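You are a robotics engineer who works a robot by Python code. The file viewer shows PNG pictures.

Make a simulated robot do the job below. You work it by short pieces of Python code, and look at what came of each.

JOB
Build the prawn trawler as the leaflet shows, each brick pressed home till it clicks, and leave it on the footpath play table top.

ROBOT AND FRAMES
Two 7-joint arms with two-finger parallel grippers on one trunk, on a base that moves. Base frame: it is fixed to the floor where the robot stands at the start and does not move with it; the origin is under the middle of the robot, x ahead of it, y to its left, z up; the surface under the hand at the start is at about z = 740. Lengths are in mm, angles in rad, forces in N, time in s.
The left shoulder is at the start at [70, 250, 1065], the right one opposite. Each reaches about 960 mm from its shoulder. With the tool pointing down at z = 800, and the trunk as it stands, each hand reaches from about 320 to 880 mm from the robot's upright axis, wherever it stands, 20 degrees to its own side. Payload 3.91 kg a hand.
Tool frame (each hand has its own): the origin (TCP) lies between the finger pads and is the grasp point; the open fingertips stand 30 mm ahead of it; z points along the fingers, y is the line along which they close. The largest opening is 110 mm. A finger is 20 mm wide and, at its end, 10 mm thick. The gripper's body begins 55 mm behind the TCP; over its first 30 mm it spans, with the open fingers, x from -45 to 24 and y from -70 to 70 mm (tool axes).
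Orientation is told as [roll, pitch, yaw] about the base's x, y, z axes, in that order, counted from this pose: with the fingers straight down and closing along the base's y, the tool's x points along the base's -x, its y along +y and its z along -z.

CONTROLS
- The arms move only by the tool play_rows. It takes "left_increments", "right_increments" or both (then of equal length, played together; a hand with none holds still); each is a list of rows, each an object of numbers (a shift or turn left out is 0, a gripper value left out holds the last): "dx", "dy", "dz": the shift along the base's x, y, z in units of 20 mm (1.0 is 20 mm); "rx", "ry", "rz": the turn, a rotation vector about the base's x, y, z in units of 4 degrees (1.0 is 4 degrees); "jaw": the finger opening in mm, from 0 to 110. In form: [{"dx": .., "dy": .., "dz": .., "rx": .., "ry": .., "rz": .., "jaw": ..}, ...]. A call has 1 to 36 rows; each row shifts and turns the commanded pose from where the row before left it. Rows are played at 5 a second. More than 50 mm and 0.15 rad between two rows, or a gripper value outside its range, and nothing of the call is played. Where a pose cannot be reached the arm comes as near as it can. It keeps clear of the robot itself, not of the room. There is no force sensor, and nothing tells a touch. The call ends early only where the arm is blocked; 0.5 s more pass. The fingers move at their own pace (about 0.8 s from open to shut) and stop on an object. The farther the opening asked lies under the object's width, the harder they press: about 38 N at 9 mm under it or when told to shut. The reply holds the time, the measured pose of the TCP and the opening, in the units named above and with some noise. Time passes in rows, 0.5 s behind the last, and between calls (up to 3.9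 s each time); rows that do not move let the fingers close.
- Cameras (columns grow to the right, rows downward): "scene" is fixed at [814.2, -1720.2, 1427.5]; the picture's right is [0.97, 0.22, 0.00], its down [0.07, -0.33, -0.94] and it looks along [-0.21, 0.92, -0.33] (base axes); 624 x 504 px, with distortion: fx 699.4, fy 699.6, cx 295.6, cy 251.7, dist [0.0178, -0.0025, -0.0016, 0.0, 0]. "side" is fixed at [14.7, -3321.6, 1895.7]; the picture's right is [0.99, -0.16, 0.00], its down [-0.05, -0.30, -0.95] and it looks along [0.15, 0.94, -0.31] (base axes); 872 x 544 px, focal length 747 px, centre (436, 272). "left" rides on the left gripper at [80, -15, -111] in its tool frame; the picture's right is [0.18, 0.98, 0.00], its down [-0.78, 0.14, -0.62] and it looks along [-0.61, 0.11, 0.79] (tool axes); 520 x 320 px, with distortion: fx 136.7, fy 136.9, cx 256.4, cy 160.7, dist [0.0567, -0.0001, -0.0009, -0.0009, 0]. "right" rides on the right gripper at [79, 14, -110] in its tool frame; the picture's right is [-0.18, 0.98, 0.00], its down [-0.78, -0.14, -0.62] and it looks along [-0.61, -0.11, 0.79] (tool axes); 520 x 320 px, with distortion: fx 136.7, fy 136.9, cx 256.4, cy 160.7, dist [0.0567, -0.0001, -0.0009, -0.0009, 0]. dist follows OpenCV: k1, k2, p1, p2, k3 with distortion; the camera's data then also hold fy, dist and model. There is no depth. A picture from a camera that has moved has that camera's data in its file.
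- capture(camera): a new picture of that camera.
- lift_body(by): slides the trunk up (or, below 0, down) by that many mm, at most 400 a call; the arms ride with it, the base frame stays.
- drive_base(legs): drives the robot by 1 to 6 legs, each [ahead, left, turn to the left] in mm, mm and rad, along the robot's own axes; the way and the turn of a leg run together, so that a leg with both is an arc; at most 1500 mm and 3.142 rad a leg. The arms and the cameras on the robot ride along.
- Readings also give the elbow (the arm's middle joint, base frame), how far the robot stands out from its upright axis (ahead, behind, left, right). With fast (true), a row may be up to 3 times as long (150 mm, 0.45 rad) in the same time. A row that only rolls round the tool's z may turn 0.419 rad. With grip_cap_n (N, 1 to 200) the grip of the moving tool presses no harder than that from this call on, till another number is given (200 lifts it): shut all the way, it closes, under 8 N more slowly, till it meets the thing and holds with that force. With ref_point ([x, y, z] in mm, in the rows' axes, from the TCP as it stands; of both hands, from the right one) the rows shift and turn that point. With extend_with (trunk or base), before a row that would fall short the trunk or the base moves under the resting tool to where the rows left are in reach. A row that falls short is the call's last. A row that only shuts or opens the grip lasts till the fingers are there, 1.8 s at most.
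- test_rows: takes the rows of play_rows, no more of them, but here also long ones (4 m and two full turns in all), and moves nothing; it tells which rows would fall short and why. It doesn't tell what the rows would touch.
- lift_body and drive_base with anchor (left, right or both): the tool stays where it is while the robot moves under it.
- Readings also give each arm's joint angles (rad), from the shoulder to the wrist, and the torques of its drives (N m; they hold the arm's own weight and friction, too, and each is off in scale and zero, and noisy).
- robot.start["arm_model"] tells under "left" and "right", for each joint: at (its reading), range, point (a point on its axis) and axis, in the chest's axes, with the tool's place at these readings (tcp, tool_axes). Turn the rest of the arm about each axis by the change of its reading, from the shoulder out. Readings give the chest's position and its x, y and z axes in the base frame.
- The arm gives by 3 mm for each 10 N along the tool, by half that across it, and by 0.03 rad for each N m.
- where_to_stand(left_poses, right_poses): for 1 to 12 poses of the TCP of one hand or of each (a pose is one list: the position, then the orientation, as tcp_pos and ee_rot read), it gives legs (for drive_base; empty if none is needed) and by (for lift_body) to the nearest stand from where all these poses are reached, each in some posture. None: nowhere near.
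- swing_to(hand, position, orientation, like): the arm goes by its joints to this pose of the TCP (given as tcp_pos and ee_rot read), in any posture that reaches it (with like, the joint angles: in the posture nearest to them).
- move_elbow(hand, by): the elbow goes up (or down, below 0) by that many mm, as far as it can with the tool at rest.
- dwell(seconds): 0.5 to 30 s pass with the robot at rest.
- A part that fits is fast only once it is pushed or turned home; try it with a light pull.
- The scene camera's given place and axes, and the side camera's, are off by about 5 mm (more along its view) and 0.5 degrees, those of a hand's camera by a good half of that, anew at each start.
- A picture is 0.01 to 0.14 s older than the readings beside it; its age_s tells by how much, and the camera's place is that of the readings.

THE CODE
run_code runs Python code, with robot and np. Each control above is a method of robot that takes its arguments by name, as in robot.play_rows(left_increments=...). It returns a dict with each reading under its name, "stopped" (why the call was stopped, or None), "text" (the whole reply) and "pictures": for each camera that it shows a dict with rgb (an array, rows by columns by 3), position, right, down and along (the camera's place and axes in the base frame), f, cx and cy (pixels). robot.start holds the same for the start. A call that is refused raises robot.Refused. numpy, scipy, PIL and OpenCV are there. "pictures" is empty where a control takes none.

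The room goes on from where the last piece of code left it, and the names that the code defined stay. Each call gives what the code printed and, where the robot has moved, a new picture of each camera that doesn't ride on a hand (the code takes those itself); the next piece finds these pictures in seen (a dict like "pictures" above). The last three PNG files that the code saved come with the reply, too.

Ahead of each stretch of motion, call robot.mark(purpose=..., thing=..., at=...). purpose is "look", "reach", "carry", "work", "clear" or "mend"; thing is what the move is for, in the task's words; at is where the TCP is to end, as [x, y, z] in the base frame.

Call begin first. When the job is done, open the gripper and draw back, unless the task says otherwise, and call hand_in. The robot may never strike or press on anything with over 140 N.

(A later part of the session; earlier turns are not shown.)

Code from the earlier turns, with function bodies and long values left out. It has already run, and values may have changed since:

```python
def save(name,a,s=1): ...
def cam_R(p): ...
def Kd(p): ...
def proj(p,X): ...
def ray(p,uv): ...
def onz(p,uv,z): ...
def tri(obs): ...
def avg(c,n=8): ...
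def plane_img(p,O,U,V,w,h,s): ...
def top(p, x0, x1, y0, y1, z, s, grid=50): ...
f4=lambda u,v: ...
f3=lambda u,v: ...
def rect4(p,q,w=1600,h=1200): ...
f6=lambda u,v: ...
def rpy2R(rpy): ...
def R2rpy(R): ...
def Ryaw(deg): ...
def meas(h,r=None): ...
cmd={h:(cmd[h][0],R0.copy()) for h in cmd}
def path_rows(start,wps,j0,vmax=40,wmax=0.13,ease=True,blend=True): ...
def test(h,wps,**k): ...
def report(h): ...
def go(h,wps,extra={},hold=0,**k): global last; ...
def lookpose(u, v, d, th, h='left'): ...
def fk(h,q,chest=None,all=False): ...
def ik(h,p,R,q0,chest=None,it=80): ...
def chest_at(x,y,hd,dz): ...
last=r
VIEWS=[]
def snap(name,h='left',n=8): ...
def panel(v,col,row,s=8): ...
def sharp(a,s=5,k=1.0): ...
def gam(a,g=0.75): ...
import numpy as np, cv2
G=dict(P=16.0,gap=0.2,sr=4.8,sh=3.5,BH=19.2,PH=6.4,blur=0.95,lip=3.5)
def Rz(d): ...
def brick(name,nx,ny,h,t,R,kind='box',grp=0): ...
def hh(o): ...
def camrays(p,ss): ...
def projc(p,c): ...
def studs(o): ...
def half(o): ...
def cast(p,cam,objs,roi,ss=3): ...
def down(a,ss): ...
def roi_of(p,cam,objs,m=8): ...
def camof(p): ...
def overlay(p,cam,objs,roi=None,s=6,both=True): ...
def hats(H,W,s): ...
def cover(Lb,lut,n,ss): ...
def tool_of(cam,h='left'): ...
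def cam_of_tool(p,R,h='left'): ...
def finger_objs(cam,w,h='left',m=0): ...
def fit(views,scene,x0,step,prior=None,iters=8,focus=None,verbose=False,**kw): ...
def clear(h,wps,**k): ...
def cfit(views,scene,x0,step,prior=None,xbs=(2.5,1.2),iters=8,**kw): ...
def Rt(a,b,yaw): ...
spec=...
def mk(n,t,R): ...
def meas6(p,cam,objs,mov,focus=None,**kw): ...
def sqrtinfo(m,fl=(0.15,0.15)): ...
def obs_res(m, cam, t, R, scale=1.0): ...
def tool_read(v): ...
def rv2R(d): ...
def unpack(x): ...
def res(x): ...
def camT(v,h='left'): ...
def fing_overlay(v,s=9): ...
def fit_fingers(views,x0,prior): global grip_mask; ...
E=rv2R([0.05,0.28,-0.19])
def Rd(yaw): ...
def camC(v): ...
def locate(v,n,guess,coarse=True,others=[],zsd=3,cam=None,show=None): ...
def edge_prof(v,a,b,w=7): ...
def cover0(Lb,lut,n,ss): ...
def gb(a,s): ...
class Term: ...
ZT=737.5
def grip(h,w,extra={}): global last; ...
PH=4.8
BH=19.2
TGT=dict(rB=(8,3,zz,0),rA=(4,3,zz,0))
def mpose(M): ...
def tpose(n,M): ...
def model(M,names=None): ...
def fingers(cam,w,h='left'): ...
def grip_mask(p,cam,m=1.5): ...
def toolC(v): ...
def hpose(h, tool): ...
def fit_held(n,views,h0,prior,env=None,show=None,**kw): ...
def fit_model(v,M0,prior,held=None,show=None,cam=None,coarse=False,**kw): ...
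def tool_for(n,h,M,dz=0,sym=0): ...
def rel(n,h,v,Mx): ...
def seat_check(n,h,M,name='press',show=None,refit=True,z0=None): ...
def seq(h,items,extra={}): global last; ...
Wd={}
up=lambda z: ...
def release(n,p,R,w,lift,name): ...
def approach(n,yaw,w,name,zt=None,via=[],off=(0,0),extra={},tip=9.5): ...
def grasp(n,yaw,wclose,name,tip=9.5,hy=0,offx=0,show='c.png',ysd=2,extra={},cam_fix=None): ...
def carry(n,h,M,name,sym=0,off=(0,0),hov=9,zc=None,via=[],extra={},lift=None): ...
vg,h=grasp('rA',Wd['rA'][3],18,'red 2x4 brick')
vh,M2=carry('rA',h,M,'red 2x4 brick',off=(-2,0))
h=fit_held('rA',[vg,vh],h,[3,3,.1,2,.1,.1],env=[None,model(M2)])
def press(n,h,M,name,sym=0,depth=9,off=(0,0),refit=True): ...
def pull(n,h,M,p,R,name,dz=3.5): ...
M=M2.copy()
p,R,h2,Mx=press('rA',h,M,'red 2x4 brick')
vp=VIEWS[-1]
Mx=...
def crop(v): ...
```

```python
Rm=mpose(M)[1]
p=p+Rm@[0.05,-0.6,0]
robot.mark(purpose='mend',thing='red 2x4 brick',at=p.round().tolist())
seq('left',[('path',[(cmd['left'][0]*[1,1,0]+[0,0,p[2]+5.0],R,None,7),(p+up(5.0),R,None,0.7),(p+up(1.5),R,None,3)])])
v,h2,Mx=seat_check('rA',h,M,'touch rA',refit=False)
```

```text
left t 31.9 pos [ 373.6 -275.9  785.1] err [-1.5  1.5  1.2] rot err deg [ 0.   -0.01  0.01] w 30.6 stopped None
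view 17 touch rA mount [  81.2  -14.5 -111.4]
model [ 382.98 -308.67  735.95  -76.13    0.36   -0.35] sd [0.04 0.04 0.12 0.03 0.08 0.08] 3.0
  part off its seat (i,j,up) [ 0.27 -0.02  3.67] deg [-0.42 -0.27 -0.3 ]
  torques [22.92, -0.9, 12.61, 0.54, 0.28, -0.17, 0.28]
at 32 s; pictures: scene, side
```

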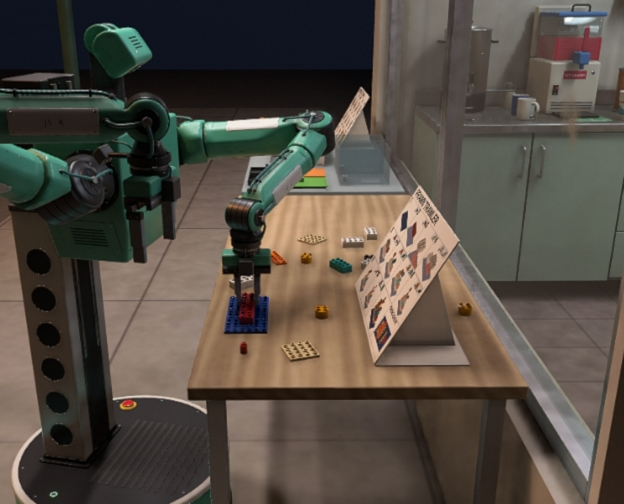

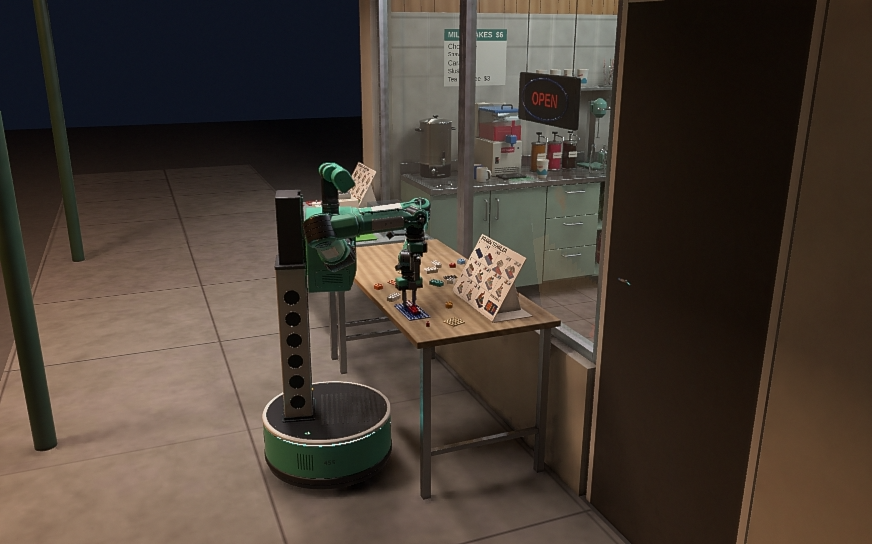

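```python
def push(n,h,M,p,R,name,depth=9,refit=False):
    robot.mark(purpose='work',thing=name,at=p.round().tolist())
    seq('left',[('path',[(p+up(-depth),R,None,3.5)])])
    v,h2,Mx=seat_check(n,h,M,'press '+n,refit=refit); save('a.png',v['rgb'][:200,100:420][::-1,::-1],4)
    print('  force about %.0f N'%((M[2]-Mx[2])/0.3)); return Mx
Mx=push('rA',h,M,p,R,'red 2x4 brick')
```

```text
left t 32.8 pos [ 374.2 -276.3  781.3] err [-0.9  1.1  7.9] rot err deg [ 0.11 -0.22  0.13] w 30.6 stopped None
view 18 press rA mount [  81.5  -14.5 -111.8]
model [ 383.03 -308.76  729.28  -76.2    -0.1     0.06] sd [0.04 0.04 0.12 0.03 0.08 0.08] 3.1
  part off its seat (i,j,up) [ 0.22 -0.15  0.04] deg [ 0.08  0.08 -0.23]
  torques [15.4, -0.82, 4.96, -0.12, 0.04, 0.3, 0.26]
  force about 30 N
at 33 s; pictures: scene, side, a.png
```

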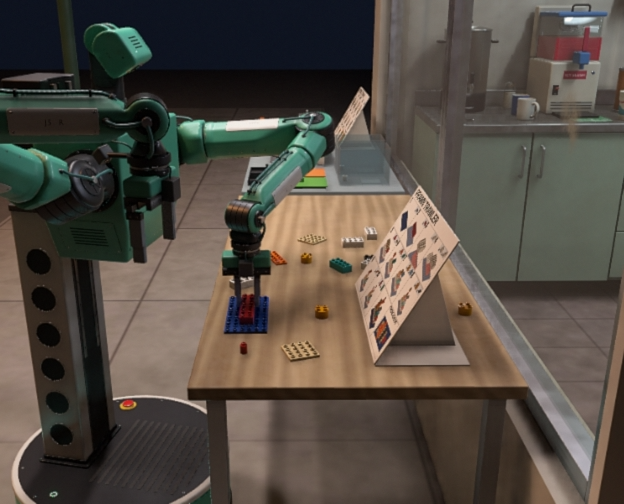

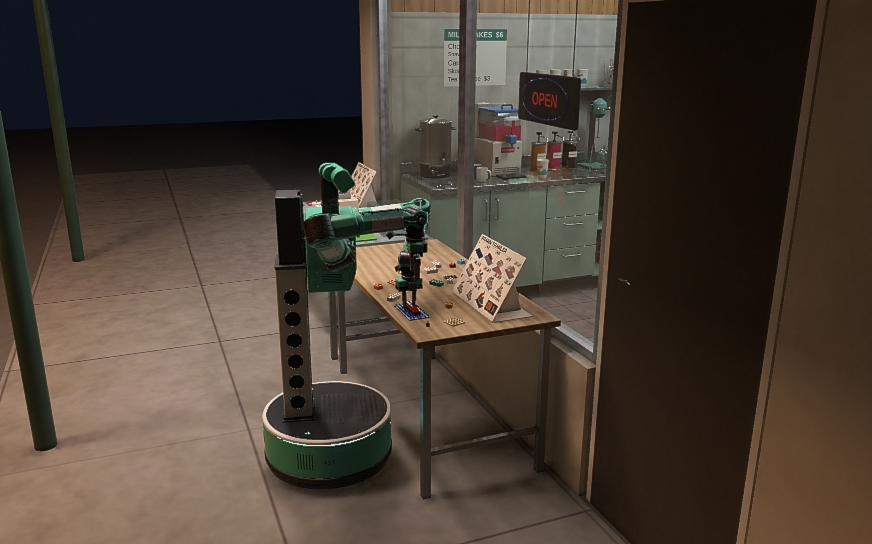

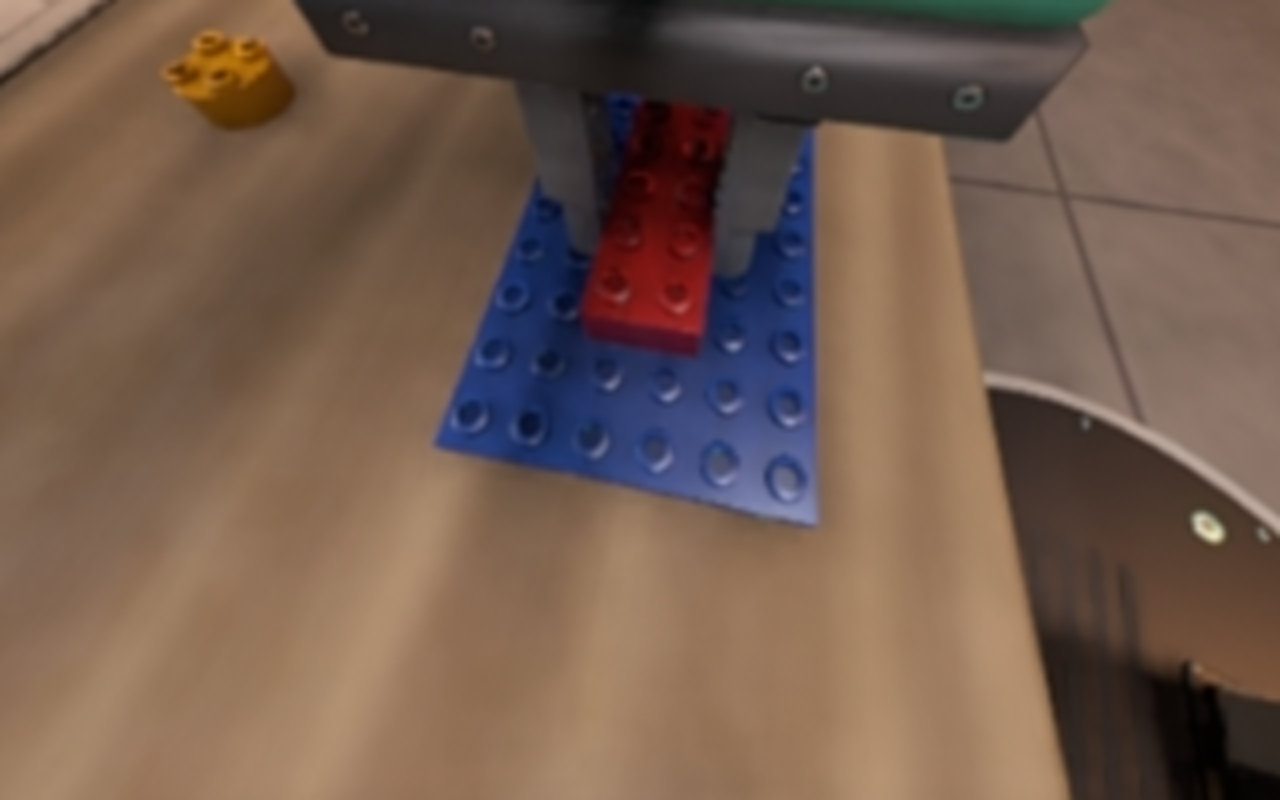

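```python
Mx=pull('rA',h,M,p,R,'red 2x4 brick')
if Mx[2]-M[2]>2:
    M[:2]=Mx[:2]; M[3]=Mx[3]
    release('rA',p,R,50,32,'red 2x4 brick')
    Wd['wD']=locate(VIEWS[13],'wD',[324,-137,ZT,49],zsd=.3)
    v=approach('wD',Wd['wD'][3]-90,84,'white 2x4 brick',tip=5)
```

```text
left t 34.0 pos [ 374.3 -274.2  785.8] err [-0.8  3.2 -0.1] rot err deg [0.08 0.13 0.07] w 30.6 stopped None
view 19 pull rA mount [  79.7  -14.6 -110.3]
model [ 383.01 -308.74  741.91  -76.16   -0.04   -0.43] sd [0.04 0.04 0.12 0.03 0.08 0.07] 3.0
  part off its seat (i,j,up) [ 0.24 -0.08 -0.06] deg [-0.4   0.14 -0.27]
  torques [24.75, 1.25, 13.76, -0.24, 0.14, -0.17, 0.08]
  model lifted by 3.6
left t 35.6 pos [ 374.4 -274.9  814.2] err [-0.7  2.5 -0.2] rot err deg [0.08 0.13 0.07] w 50.4 stopped None
wD [ 322.7  -138.32  737.81   48.84] sd [0.03 0.05 0.13 0.08] rms 3.7
leaflet clearance 199 lowest z 775 rows 7
left t 37.4 pos [ 321.4 -136.2  805.1] err [-1.3  2.1 -0.2] rot err deg [-0.1   0.03 -0.11] w 84.4 stopped None
view 20 pre wD mount [  80.5  -13.4 -111. ]
wD [ 321.93 -138.9   737.47   48.47] sd [0.1  0.09 0.24 0.16] rms 5.1
at 37 s; pictures: scene, side, b.png, a.png
```

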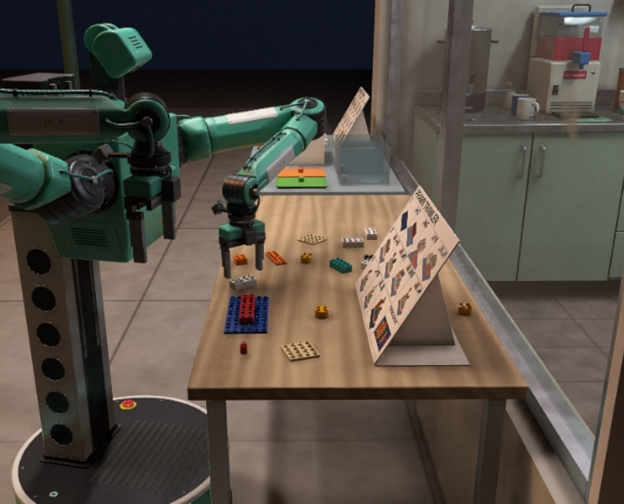

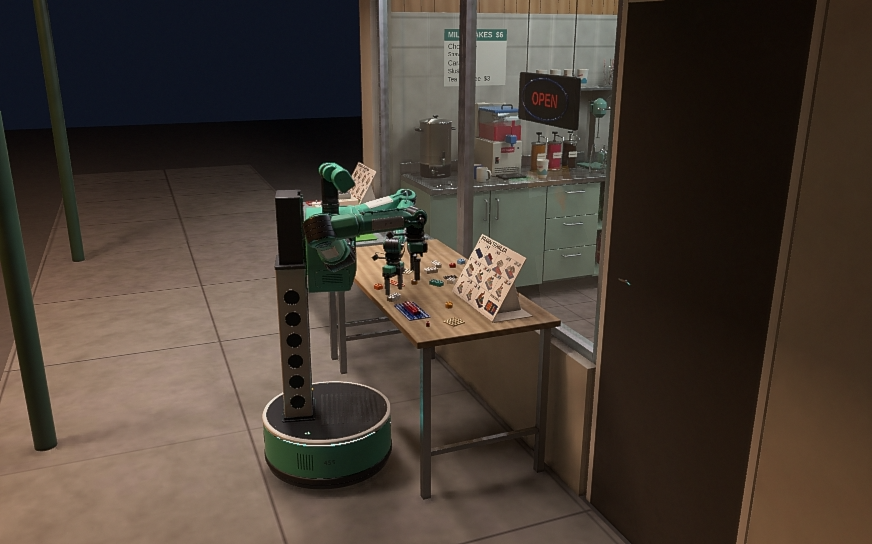

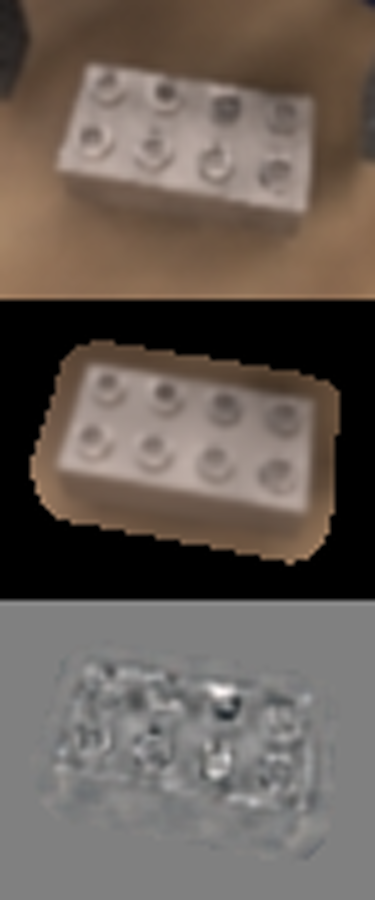

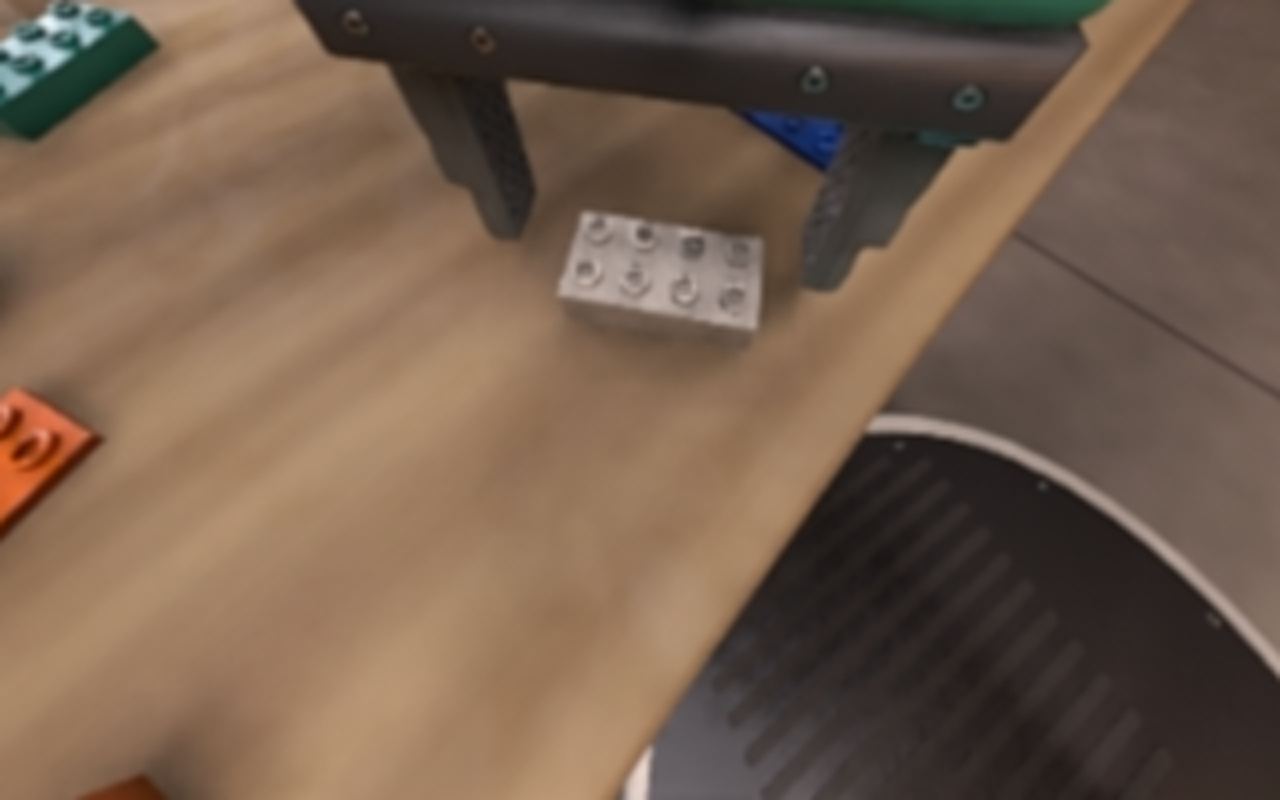

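```python
TGT['wD']=(4,3,PH+BH,90); TGT['wB']=(2,3,PH+BH,90)
BIAS=np.array([0.17,-0.05,0])
def carry(n,h,M,name,sym=0,off=(0,0),hov=8.5,zc=None,via=[],extra={},lift=None,vg=None,ysd=2):
    p,R=tool_for(n,h,M[:4],0,sym); Rm=mpose(M[:4])[1]; ph=p+Rm@[off[0],off[1],hov]
    p0,Rn=cmd['left']; zc=zc or max(p0[2]+36,p[2]+34)
    robot.mark(purpose='carry',thing=name,at=p.round().tolist())
    wps=([(p0+up(lift or 32),Rn,None,24)] if lift!=0 else [])+list(via)+[(np.r_[ph[:2]+Rm[:2,:2]@np.array(off)*1.5,zc],R,None,42),(ph+up(8),R,None,14),(ph,R,None,8)]
    clear('left',wps)
    seq('left',[('path',wps)],extra)
    vh=snap('hover '+n); save('a.png',vh['rgb'][:200,100:420][::-1,::-1],4)
    M2=fit_model(vh,np.r_[M[:4],0,0],[3,3,3,2,.3,.3],held=(n,h),show='b.png',coarse=True)
    h2=fit_held(n,([vg] if vg else [])+[vh],h,[3,3,.1,ysd,.1,.1],env=([None] if vg else [])+[model(M2)],show='c.png')
    d,e=rel(n,h2,vh,M2)
    return vh,M2,h2,d,e
def touch(n,h,M,d,e,name,dz=2.0,purpose='carry',gain=1.0,lift=5.8):
    """correct by the measured offset d,e and let the part down lightly; returns the seat pose"""
    Rm=Rz(M[3]); p0,R0_=cmd['left']; R=Rz(-e[2])@R0_
    c=p0+(E@R0_)@np.array(h[:3]); p=c-(E@R)@np.array(h[:3])-Rm@np.r_[(d[:2]-BIAS[:2])*gain,0]
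    p[2]=SEATZ[0]
    robot.mark(purpose=purpose,thing=name,at=p.round().tolist())
    wps=[]
    if p0[2]<p[2]+lift-1: wps.append((np.r_[p0[:2],p[2]+lift],R0_,None,7))
    wps+=[(p+up(lift),R,None,2.5 if not wps else 0.8),(p+up(dz),R,None,2.5)]
    seq('left',[('path',wps)])
    v=snap('touch '+n)
    Mx=fit_model(v,np.r_[M[:2],M[2]-1.5,M[3],0,0],[3,3,5,2,.4,.4],held=(n,h),coarse=True); d,e=rel(n,h,v,Mx)
    save('a.png',v['rgb'][:200,100:420][::-1,::-1],4)
    return p,R,Mx,d,e
SEATZ=[0]
def set_seat(d): SEATZ[0]=cmd['left'][0][2]-d[2]; print('seat z',round(SEATZ[0],2))
nm='white 2x4 brick'
vg,h=grasp('wD',Wd['wD'][3]-90,50,nm,tip=6,hy=90)
vh,M2,h,d,e=carry('wD',h,M,nm,vg=vg)
```

```text
left t 39.0 pos [ 322.7 -138.1  773.2] err [ 0.7  1.1 -0.3] rot err deg [ 0.24  0.41 -0.26] w 62.5 stopped None
view 21 grip wD mount [  82.3  -15.2 -110.9]
held wD [ 0.73  0.13 35.95 89.89 -0.02  0.  ] sd [0.09 0.11 0.09 0.16 0.1  0.1 ] [4.8]
leaflet clearance 196 lowest z 755 rows 10
left t 41.4 pos [ 374.3 -276.2  805.5] err [-1.1  2.2 -1.2] rot err deg [ 0.18  0.13 -0.23] w 62.5 stopped None
view 22 hover wD mount [  80.3  -16.  -112.2]
model [ 383.26 -309.63  738.9   -75.98   -0.28   -0.08] sd [0.05 0.04 0.12 0.03 0.07 0.08] 3.5
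held wD [ 0.85  0.14 35.82 90.05 -0.02  0.02] sd [0.06 0.06 0.09 0.11 0.09 0.09] [4.9, 4.7]
  part off its seat (i,j,up) [-0.88  0.08  8.16] deg [ 0.01  0.29 -0.01]
at 41 s; pictures: scene, side, a.png, b.png, c.png
```

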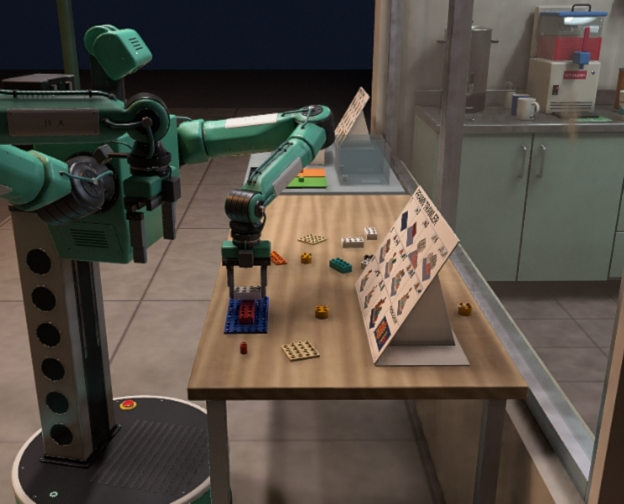

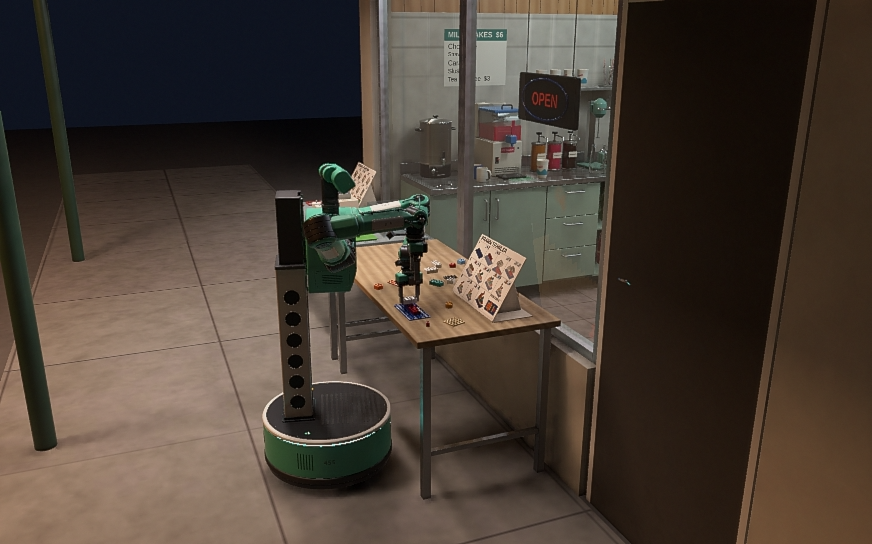

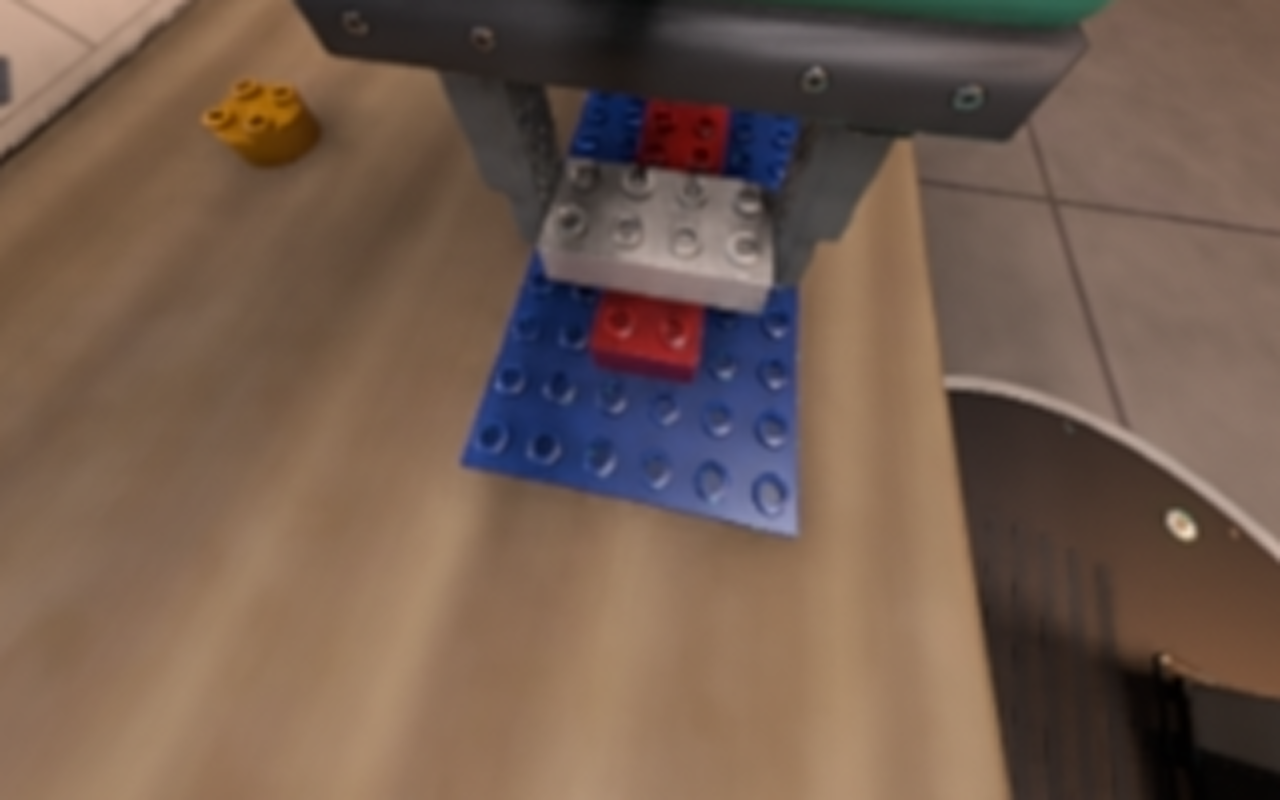

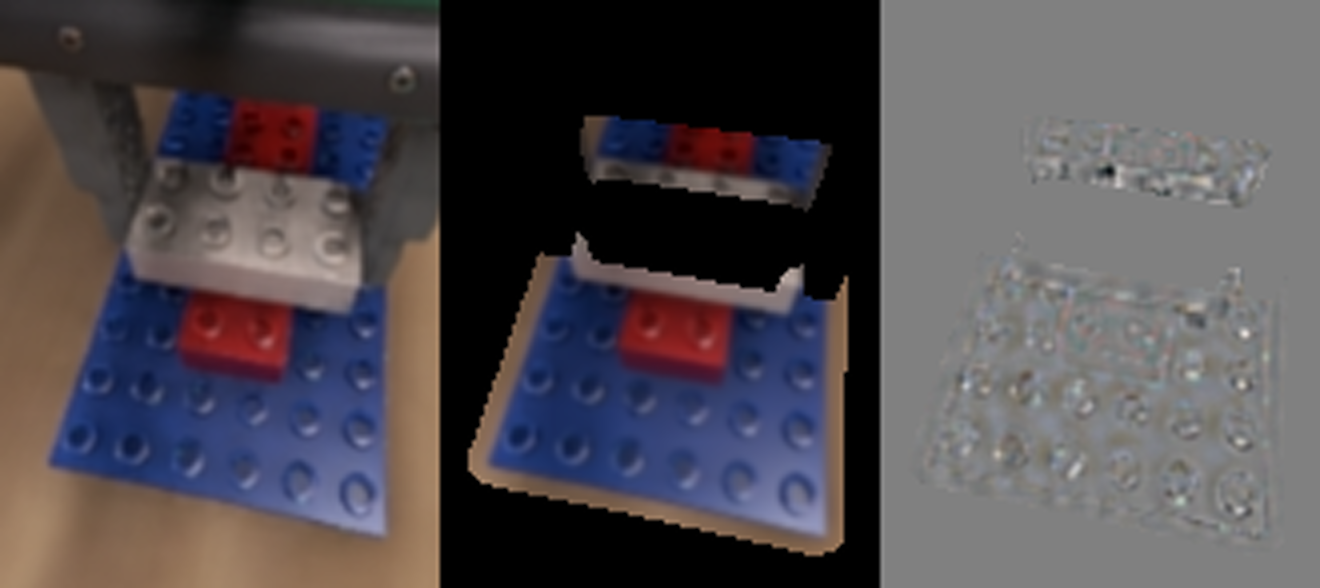

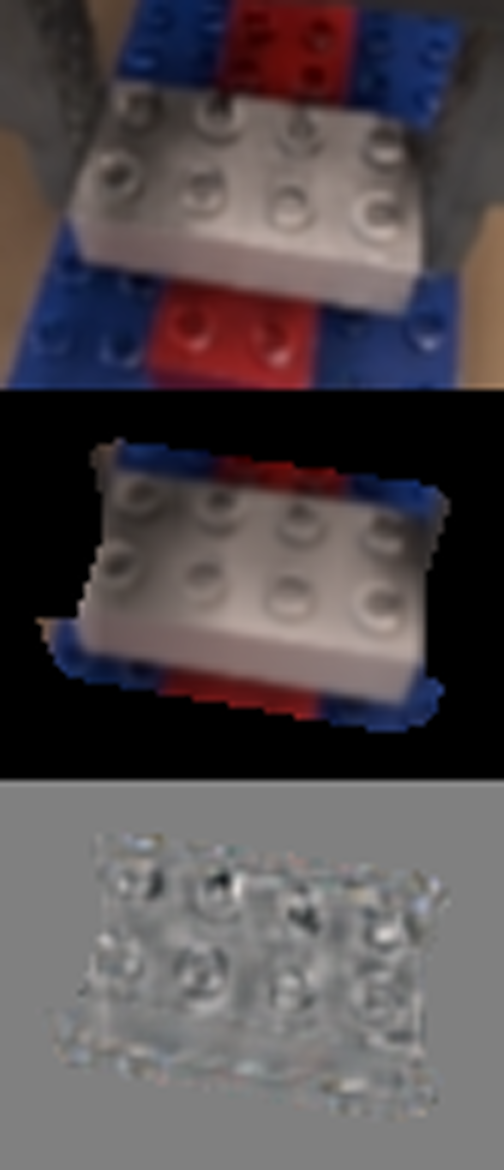

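```python
def ok(d,e,tol=0.38): return np.abs(d[:2]-BIAS[:2]).max()<tol and abs(e[2])<0.7
def push(n,h,M,p,R,name,depth=9,refit=False):
    robot.mark(purpose='work',thing=name,at=p.round().tolist())
    seq('left',[('path',[(p+up(-depth),R,None,3.5)])])
    v=snap('press '+n); z0=M[2]-(last['left_tcp_pos'][2]-cmd['left'][0][2]+0.5)
    Mx=fit_model(v,np.r_[M[:2],z0,M[3],0,0],[3,3,8,2,1,1],held=(n,h),coarse=True); d,e=rel(n,h,v,Mx)
    save('a.png',v['rgb'][:200,100:420][::-1,::-1],4)
    print('  force about %.0f N'%((d[2]+depth)/0.3),last['left_joint torques']); return Mx,d,e
M=M2[:4].copy(); set_seat(d)
p,R,Mx,d,e=touch('wD',h,M,d,e,nm)
if ok(d,e): Mx,d,e=push('wD',h,M,p,R,nm,depth=7)
```

```text
seat z 798.56
left t 42.4 pos [ 373.9 -278.2  801.7] err [-1.6  1.3  1.1] rot err deg [ 0.18  0.13 -0.24] w 62.5 stopped None
view 23 touch wD mount [  80.   -13.8 -112.5]
model [ 383.29 -310.12  736.93  -75.99   -0.33    0.12] sd [0.05 0.04 0.13 0.03 0.08 0.07] 3.6
  part off its seat (i,j,up) [-0.33 -0.06  3.97] deg [0.21 0.29 0.01]
at 42 s; pictures: scene, side, a.png
```

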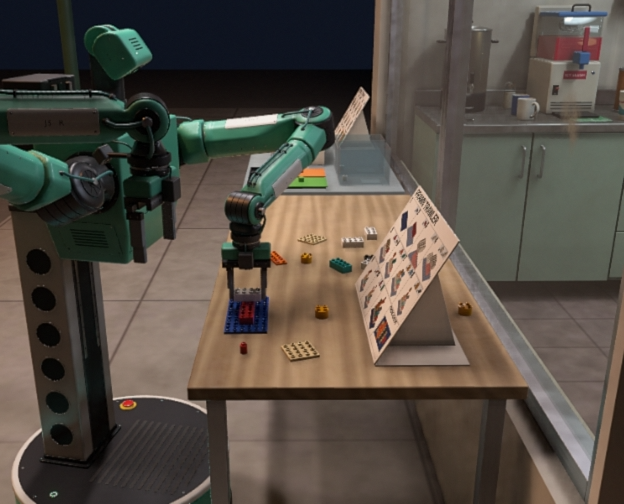

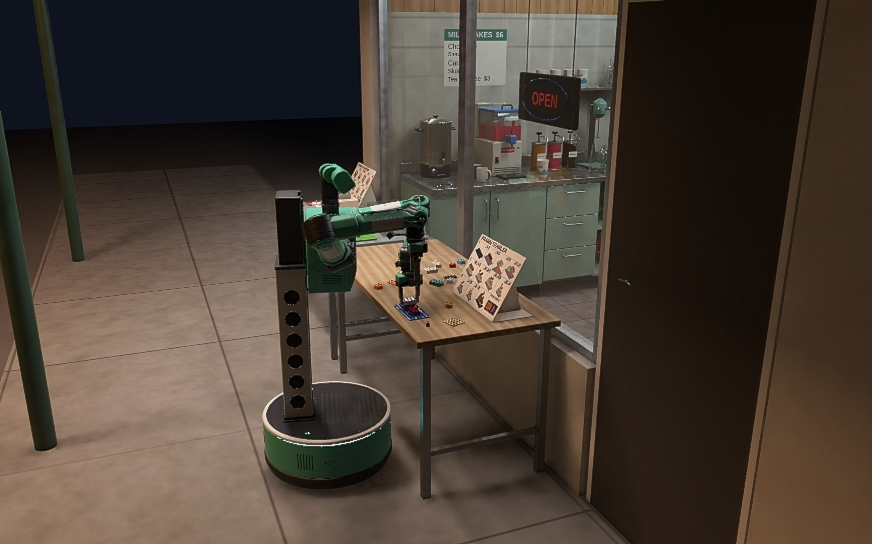

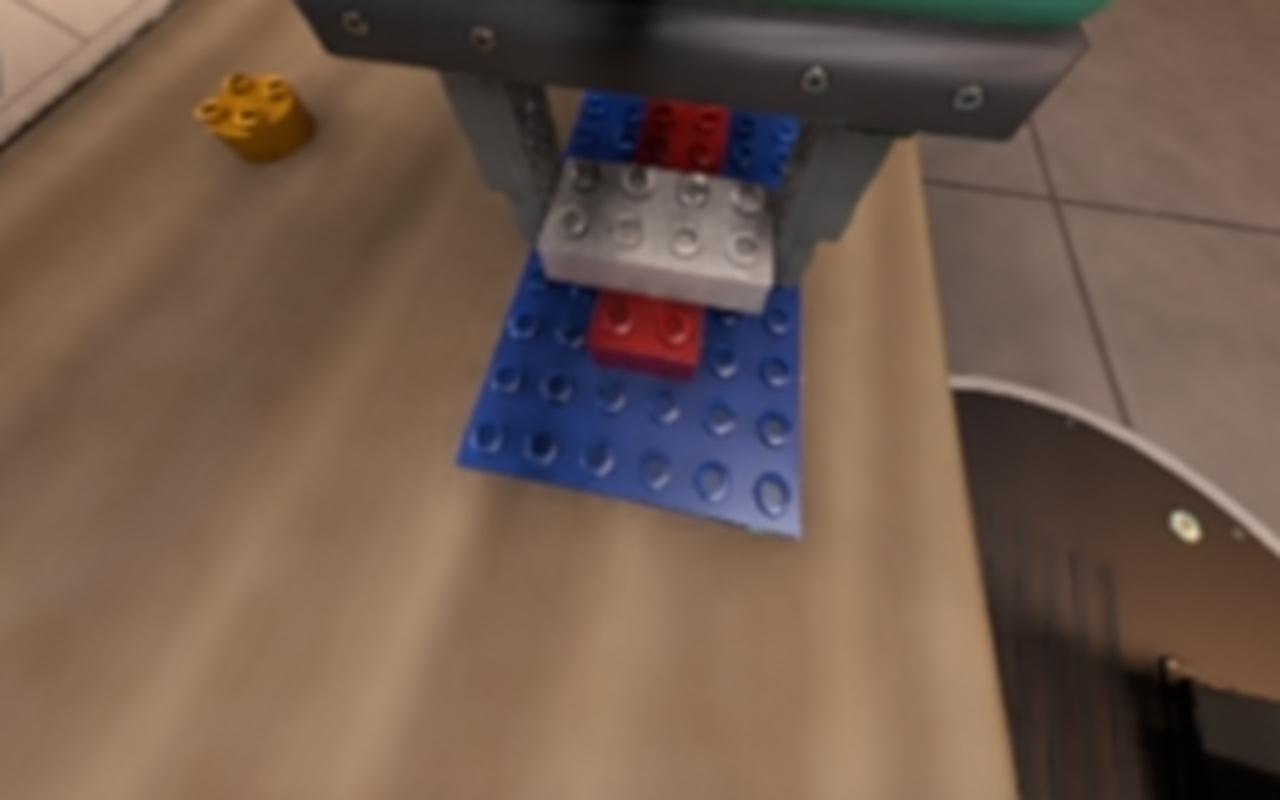

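```python
def push(n,h,M,p,R,name,depth=9,d=None,e=None,gain=1.0):
    wps=[]
    if d is not None and not ok(d,e,0.25):
        c=p+(E@R)@np.array(h[:3]); R=Rz(-e[2] if abs(e[2])>0.4 else 0)@R
        p=c-(E@R)@np.array(h[:3])-Rz(M[3])@np.r_[(d[:2]-BIAS[:2])*gain,0]
        wps=[(p+up(d[2]+0.3),R,None,1.3),(p+up(d[2]-1),R,None,1.5)]
    robot.mark(purpose='work',thing=name,at=p.round().tolist())
    seq('left',[('path',wps+[(p+up(-depth),R,None,3.5)])])
    v=snap('press '+n); z0=M[2]-(last['left_tcp_pos'][2]-cmd['left'][0][2]+0.5)
    Mx=fit_model(v,np.r_[M[:2],z0,M[3],0,0],[3,3,8,2,1,1],held=(n,h),coarse=True); d,e=rel(n,h,v,Mx)
    save('a.png',v['rgb'][:200,100:420][::-1,::-1],4)
    print('  force about %.0f N'%((d[2]+depth)/0.3),last['left_joint torques']); return p,R,Mx,d,e
p,R,Mx,d,e=push('wD',h,M,p,R,nm,depth=7,d=d,e=e,gain=0.9)
```

```text
left t 44.0 pos [ 374.7 -277.7  798.9] err [-1.   2.2  7.3] rot err deg [ 0.21  0.02 -0.24] w 62.5 stopped None
view 24 press wD mount [  80.   -14.1 -110.8]
model [ 383.42 -310.61  731.21  -76.01   -0.52   -0.06] sd [0.05 0.04 0.12 0.03 0.08 0.07] 3.6
  part off its seat (i,j,up) [-0.31  0.    0.82] deg [0.08 0.52 0.03]
  force about 26 N [15.95, -1.41, 6.75, -0.04, 0.09, 0.23, 0.16]
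at 44 s; pictures: scene, side, a.png
```

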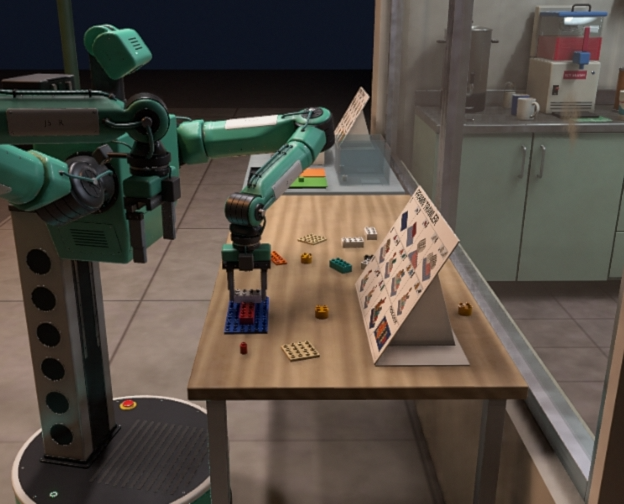

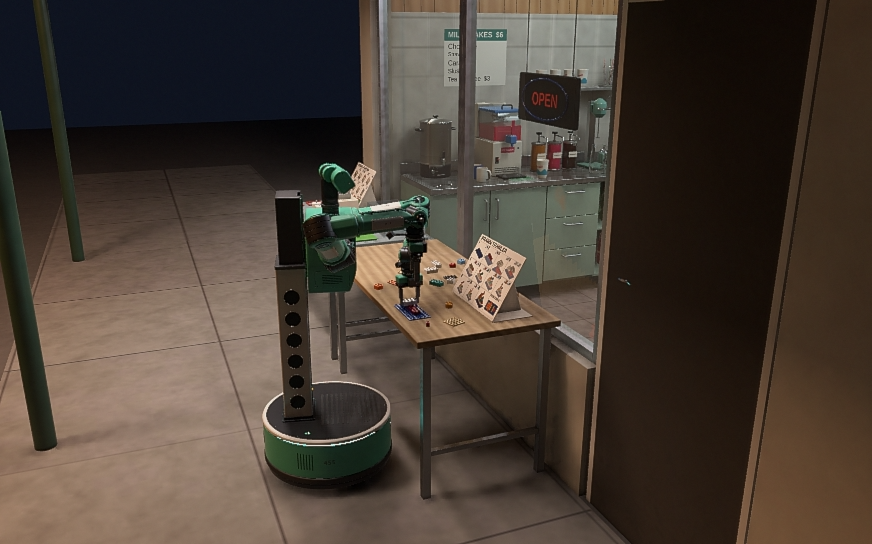

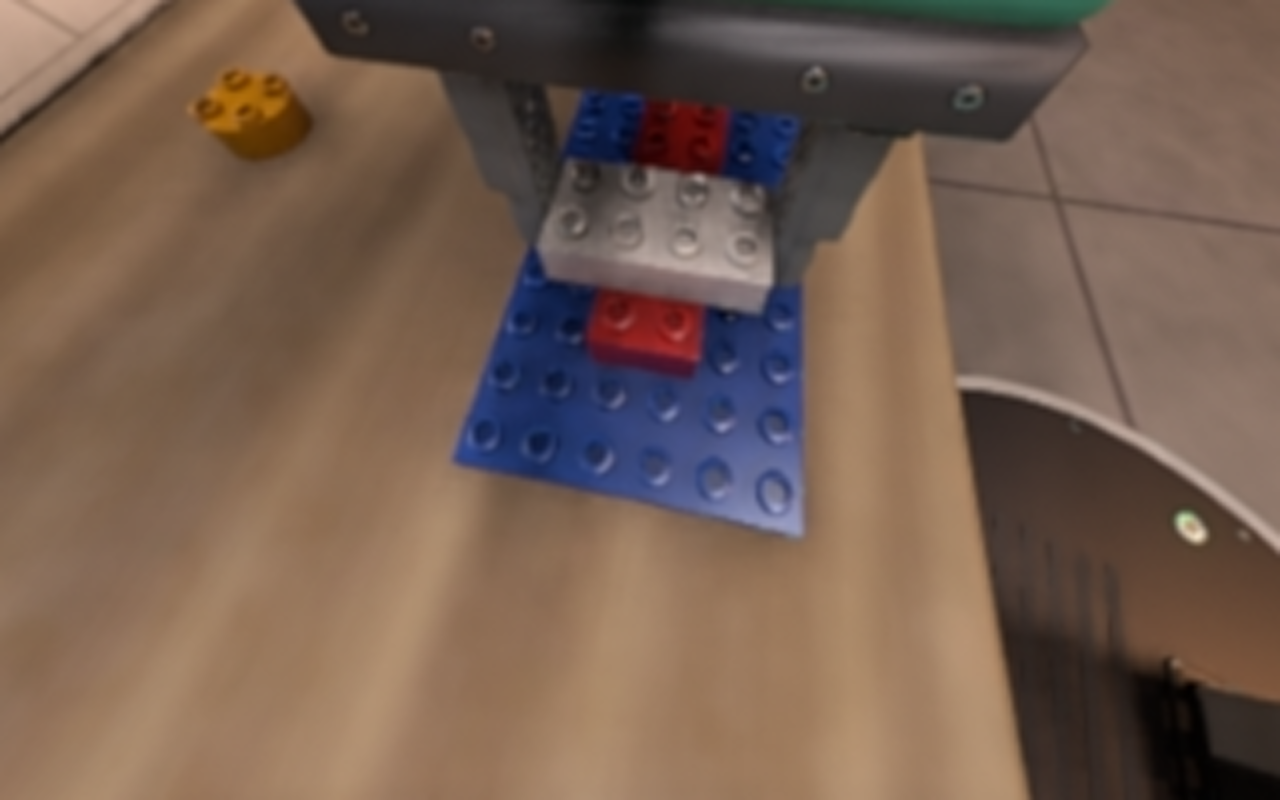

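```python
def pull(n,h,M,p,R,name,d0,dz=3.5):
    pz=p+up(d0[2])
    robot.mark(purpose='work',thing=name,at=(pz+up(dz)).round().tolist())
    seq('left',[('path',[(pz+up(dz),R,None,6)])])
    v=snap('pull '+n)
    Mx=fit_model(v,np.r_[M[:2],M[2]+dz*0.6,M[3],0,0],[3,3,8,2,2,2],held=(n,h),coarse=True); d,e=rel(n,h,v,Mx)
    save('b.png',v['rgb'][:200,100:420][::-1,::-1],4)
    good=(Mx[2]-M[2]>dz-1.5) and abs(d[2]-d0[2])<0.8
    print('  model lifted by %.1f'%(Mx[2]-M[2]),'HOLDS' if good else 'LOOSE?'); 
    if good: M[:2]=Mx[:2]; M[3]=Mx[3]
    return good,pz
good,pz=pull('wD',h,M,p,R,nm,d)
if good:
    release('wD',pz,R,84,32,nm)
    v=approach('wB',Wd['wB'][3]-90,84,nm,tip=6,zt=830)
```

```text
left t 44.9 pos [ 375.4 -278.6  802.3] err [-0.3  1.3 -0.6] rot err deg [ 0.17  0.19 -0.24] w 62.5 stopped None
view 25 pull wD mount [  80.3  -16.3 -111.8]
model [ 383.42 -310.59  742.56  -75.98   -0.44   -0.04] sd [0.05 0.04 0.13 0.03 0.08 0.08] 3.6
  part off its seat (i,j,up) [-0.32  0.01  0.74] deg [0.08 0.44 0.  ]
  model lifted by 3.7 HOLDS
left t 46.5 pos [ 374.2 -278.3  830.8] err [-1.5  1.6 -0.6] rot err deg [-0.18  0.16 -0.24] w 83.5 stopped None
leaflet clearance 101 lowest z 775 rows 16
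left t 50.8 pos [546.1 238.  805.9] err [-2.1  2.6  0.6] rot err deg [-0.04  0.37 -0.04] w 83.5 stopped None
view 26 pre wB mount [  78.2  -13.1 -111.6]
wB [548.65 233.93 737.45  17.22] sd [0.09 0.12 0.23 0.14] rms 5.4
at 51 s; pictures: scene, side, b.png, a.png
```

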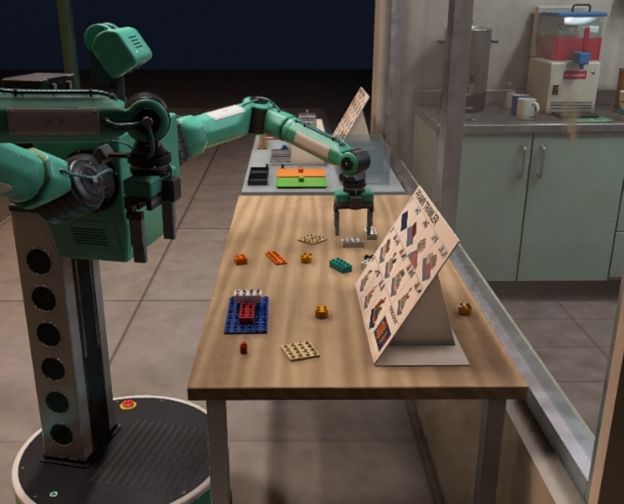

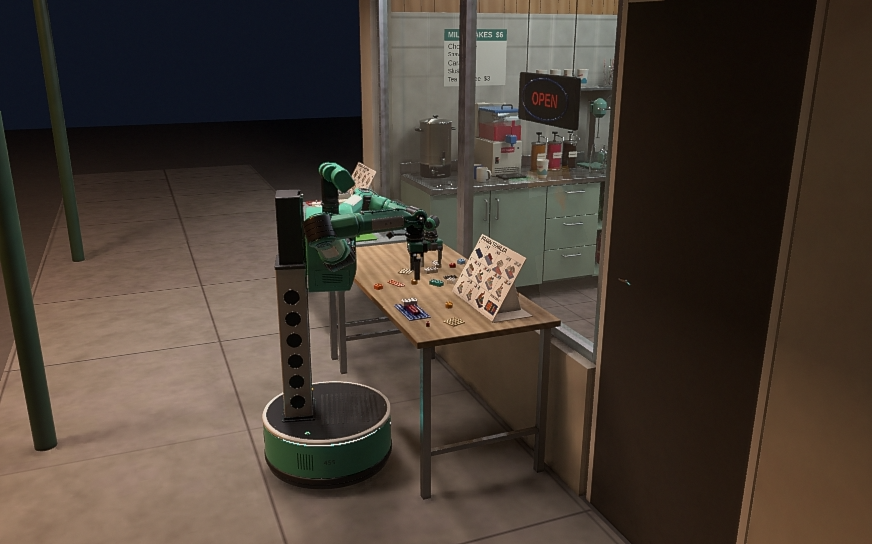

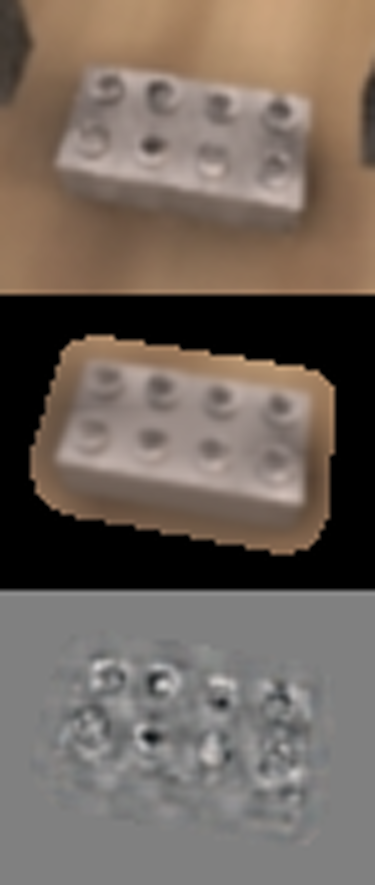

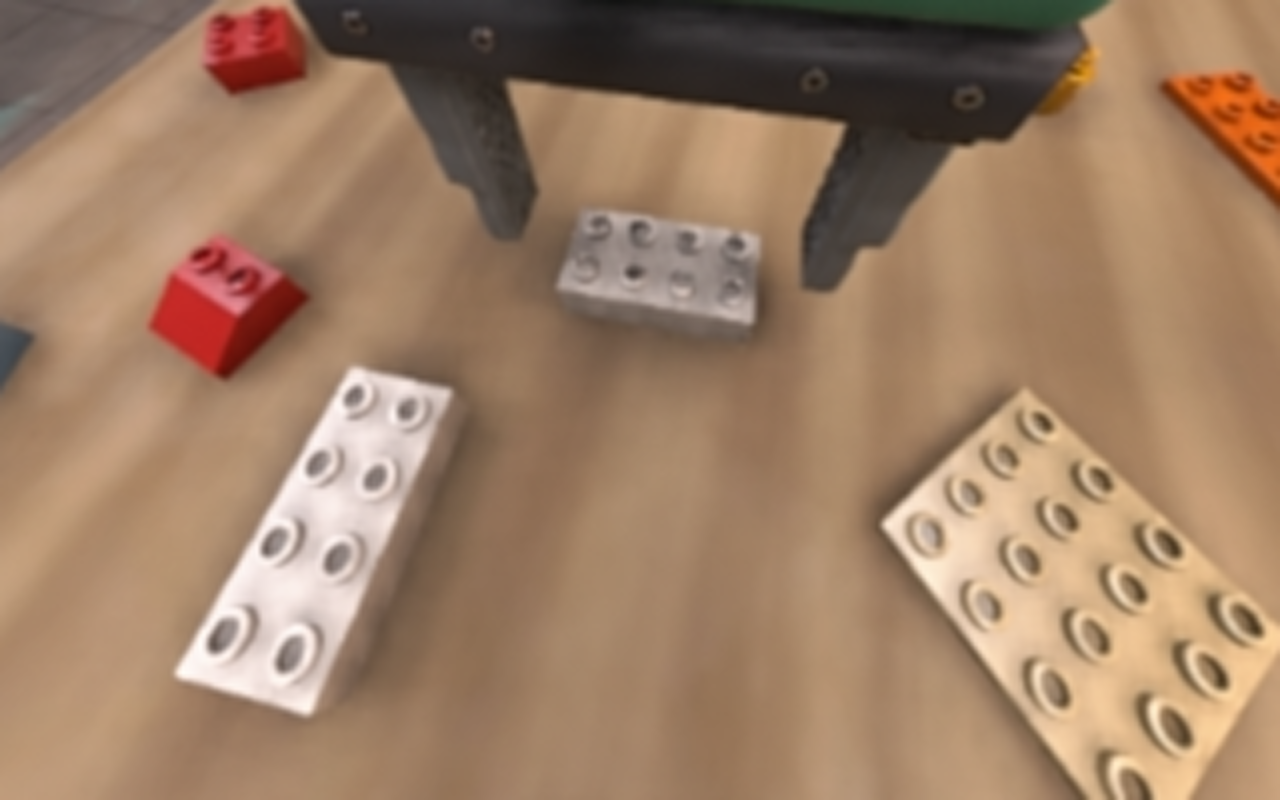

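```python
Gs=dict(G)
for vi,Mi,hi in [(24,[383.42,-310.61,731.21,-76.01,-0.52,-0.06],h),(25,[383.42,-310.59,742.56,-75.98,-0.44,-0.04],h)]:
    v=VIEWS[vi]; cam=camC(v)
    def sc(x,k):
        t,Rm=mpose(x[:6]); o=[mk('plate',t,Rm)]
        for n in ['rB','rA']:
            b=mk(n,*tpose(n,x[:6])); b['h']=x[6]; o.append(b)
        b=mk('wD',*tpose('wD',x[:6])); b['t']=b['t']+Rm@[0,0,x[6]-19.2]; b['h']=x[7]; o.append(b)
        return cam,o+fingers(cam,62.5)
    for ch in ['Y','C']:
        x,sd,T=fit([v],sc,Mi+[19.2,19.2],[.4,.4,.5,.25,.3,.3,.6,.6],focus=[0,1,2,3],iters=9,chans=ch); print(vi,ch,x.round(2),sd.round(2))
# loose parts in the pre-grasp view: free heights
v=VIEWS[26]
Wd['sl']=np.array([660,297,ZT,90.])
for n in ['wA','tanA','sl','wB']:
    g=Wd[n]; g=locate(v,n,np.r_[g[:2],ZT,g[3]]); cam=camC(v); h0=G[spec[n][2]]
    def sc(x,k):
        b=mk(n,[x[0],x[1],x[2]-x[4]],Rz(x[3])); b['h']=x[4]; G['lip']=x[5]; return cam,[b]
    x,sd,T=fit([v],sc,[g[0],g[1],g[2]+h0,g[3],h0,3.5],[.4,.4,.5,.6,.6,.6],prior=[5,5,5,5,3,3],iters=9); print('   top,height',x.round(2),sd.round(2)); G.update(Gs)
    if n!='wB': Wd[n]=g; save(n+'.png',T[0].show(5))
```

```text
24 Y [ 383.56 -310.46  731.4   -75.91   -0.73   -0.03   20.11   19.51] [0.06 0.06 0.15 0.04 0.09 0.07 0.19 0.18]
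24 C [ 383.44 -310.79  731.78  -76.     -1.02   -0.15   19.22   19.93] [0.06 0.05 0.16 0.04 0.1  0.09 0.22 0.28]
25 Y [ 383.75 -310.41  742.76  -75.76   -0.93   -0.33   20.57   19.67] [0.06 0.06 0.15 0.04 0.09 0.07 0.2  0.19]
25 C [ 383.39 -310.74  743.51  -76.03   -1.21   -0.34   19.51   20.02] [0.06 0.05 0.17 0.04 0.1  0.09 0.22 0.28]
wA [591.29 331.83 736.03 104.79] sd [0.04 0.03 0.09 0.05] rms 4.2
   top,height [591.34 331.85 755.14 104.81  14.94   3.5 ] [0.04 0.03 0.09 0.05 0.64 3.  ]
tanA [421.9  255.8  736.73  61.29] sd [0.04 0.03 0.07 0.04] rms 4.3
   top,height [421.82 255.74 741.41  61.27   6.32   3.5 ] [0.04 0.02 0.06 0.03 0.71 3.  ]
sl [676.46 291.61 726.44  85.34] sd [1.69 0.33 1.91 1.19] rms 12.0
   top,height [671.88 292.8  747.65  87.65   8.99  10.63] [1.27 0.19 1.46 0.87 1.01 1.04]
wB [548.66 233.87 737.33  17.28] sd [0.09 0.11 0.22 0.15] rms 5.2
   top,height [548.77 233.51 755.62  17.17  17.6    3.5 ] [0.08 0.1  0.2  0.14 0.63 3.  ]
at 51 s; pictures: wA.png, tanA.png, sl.png
```

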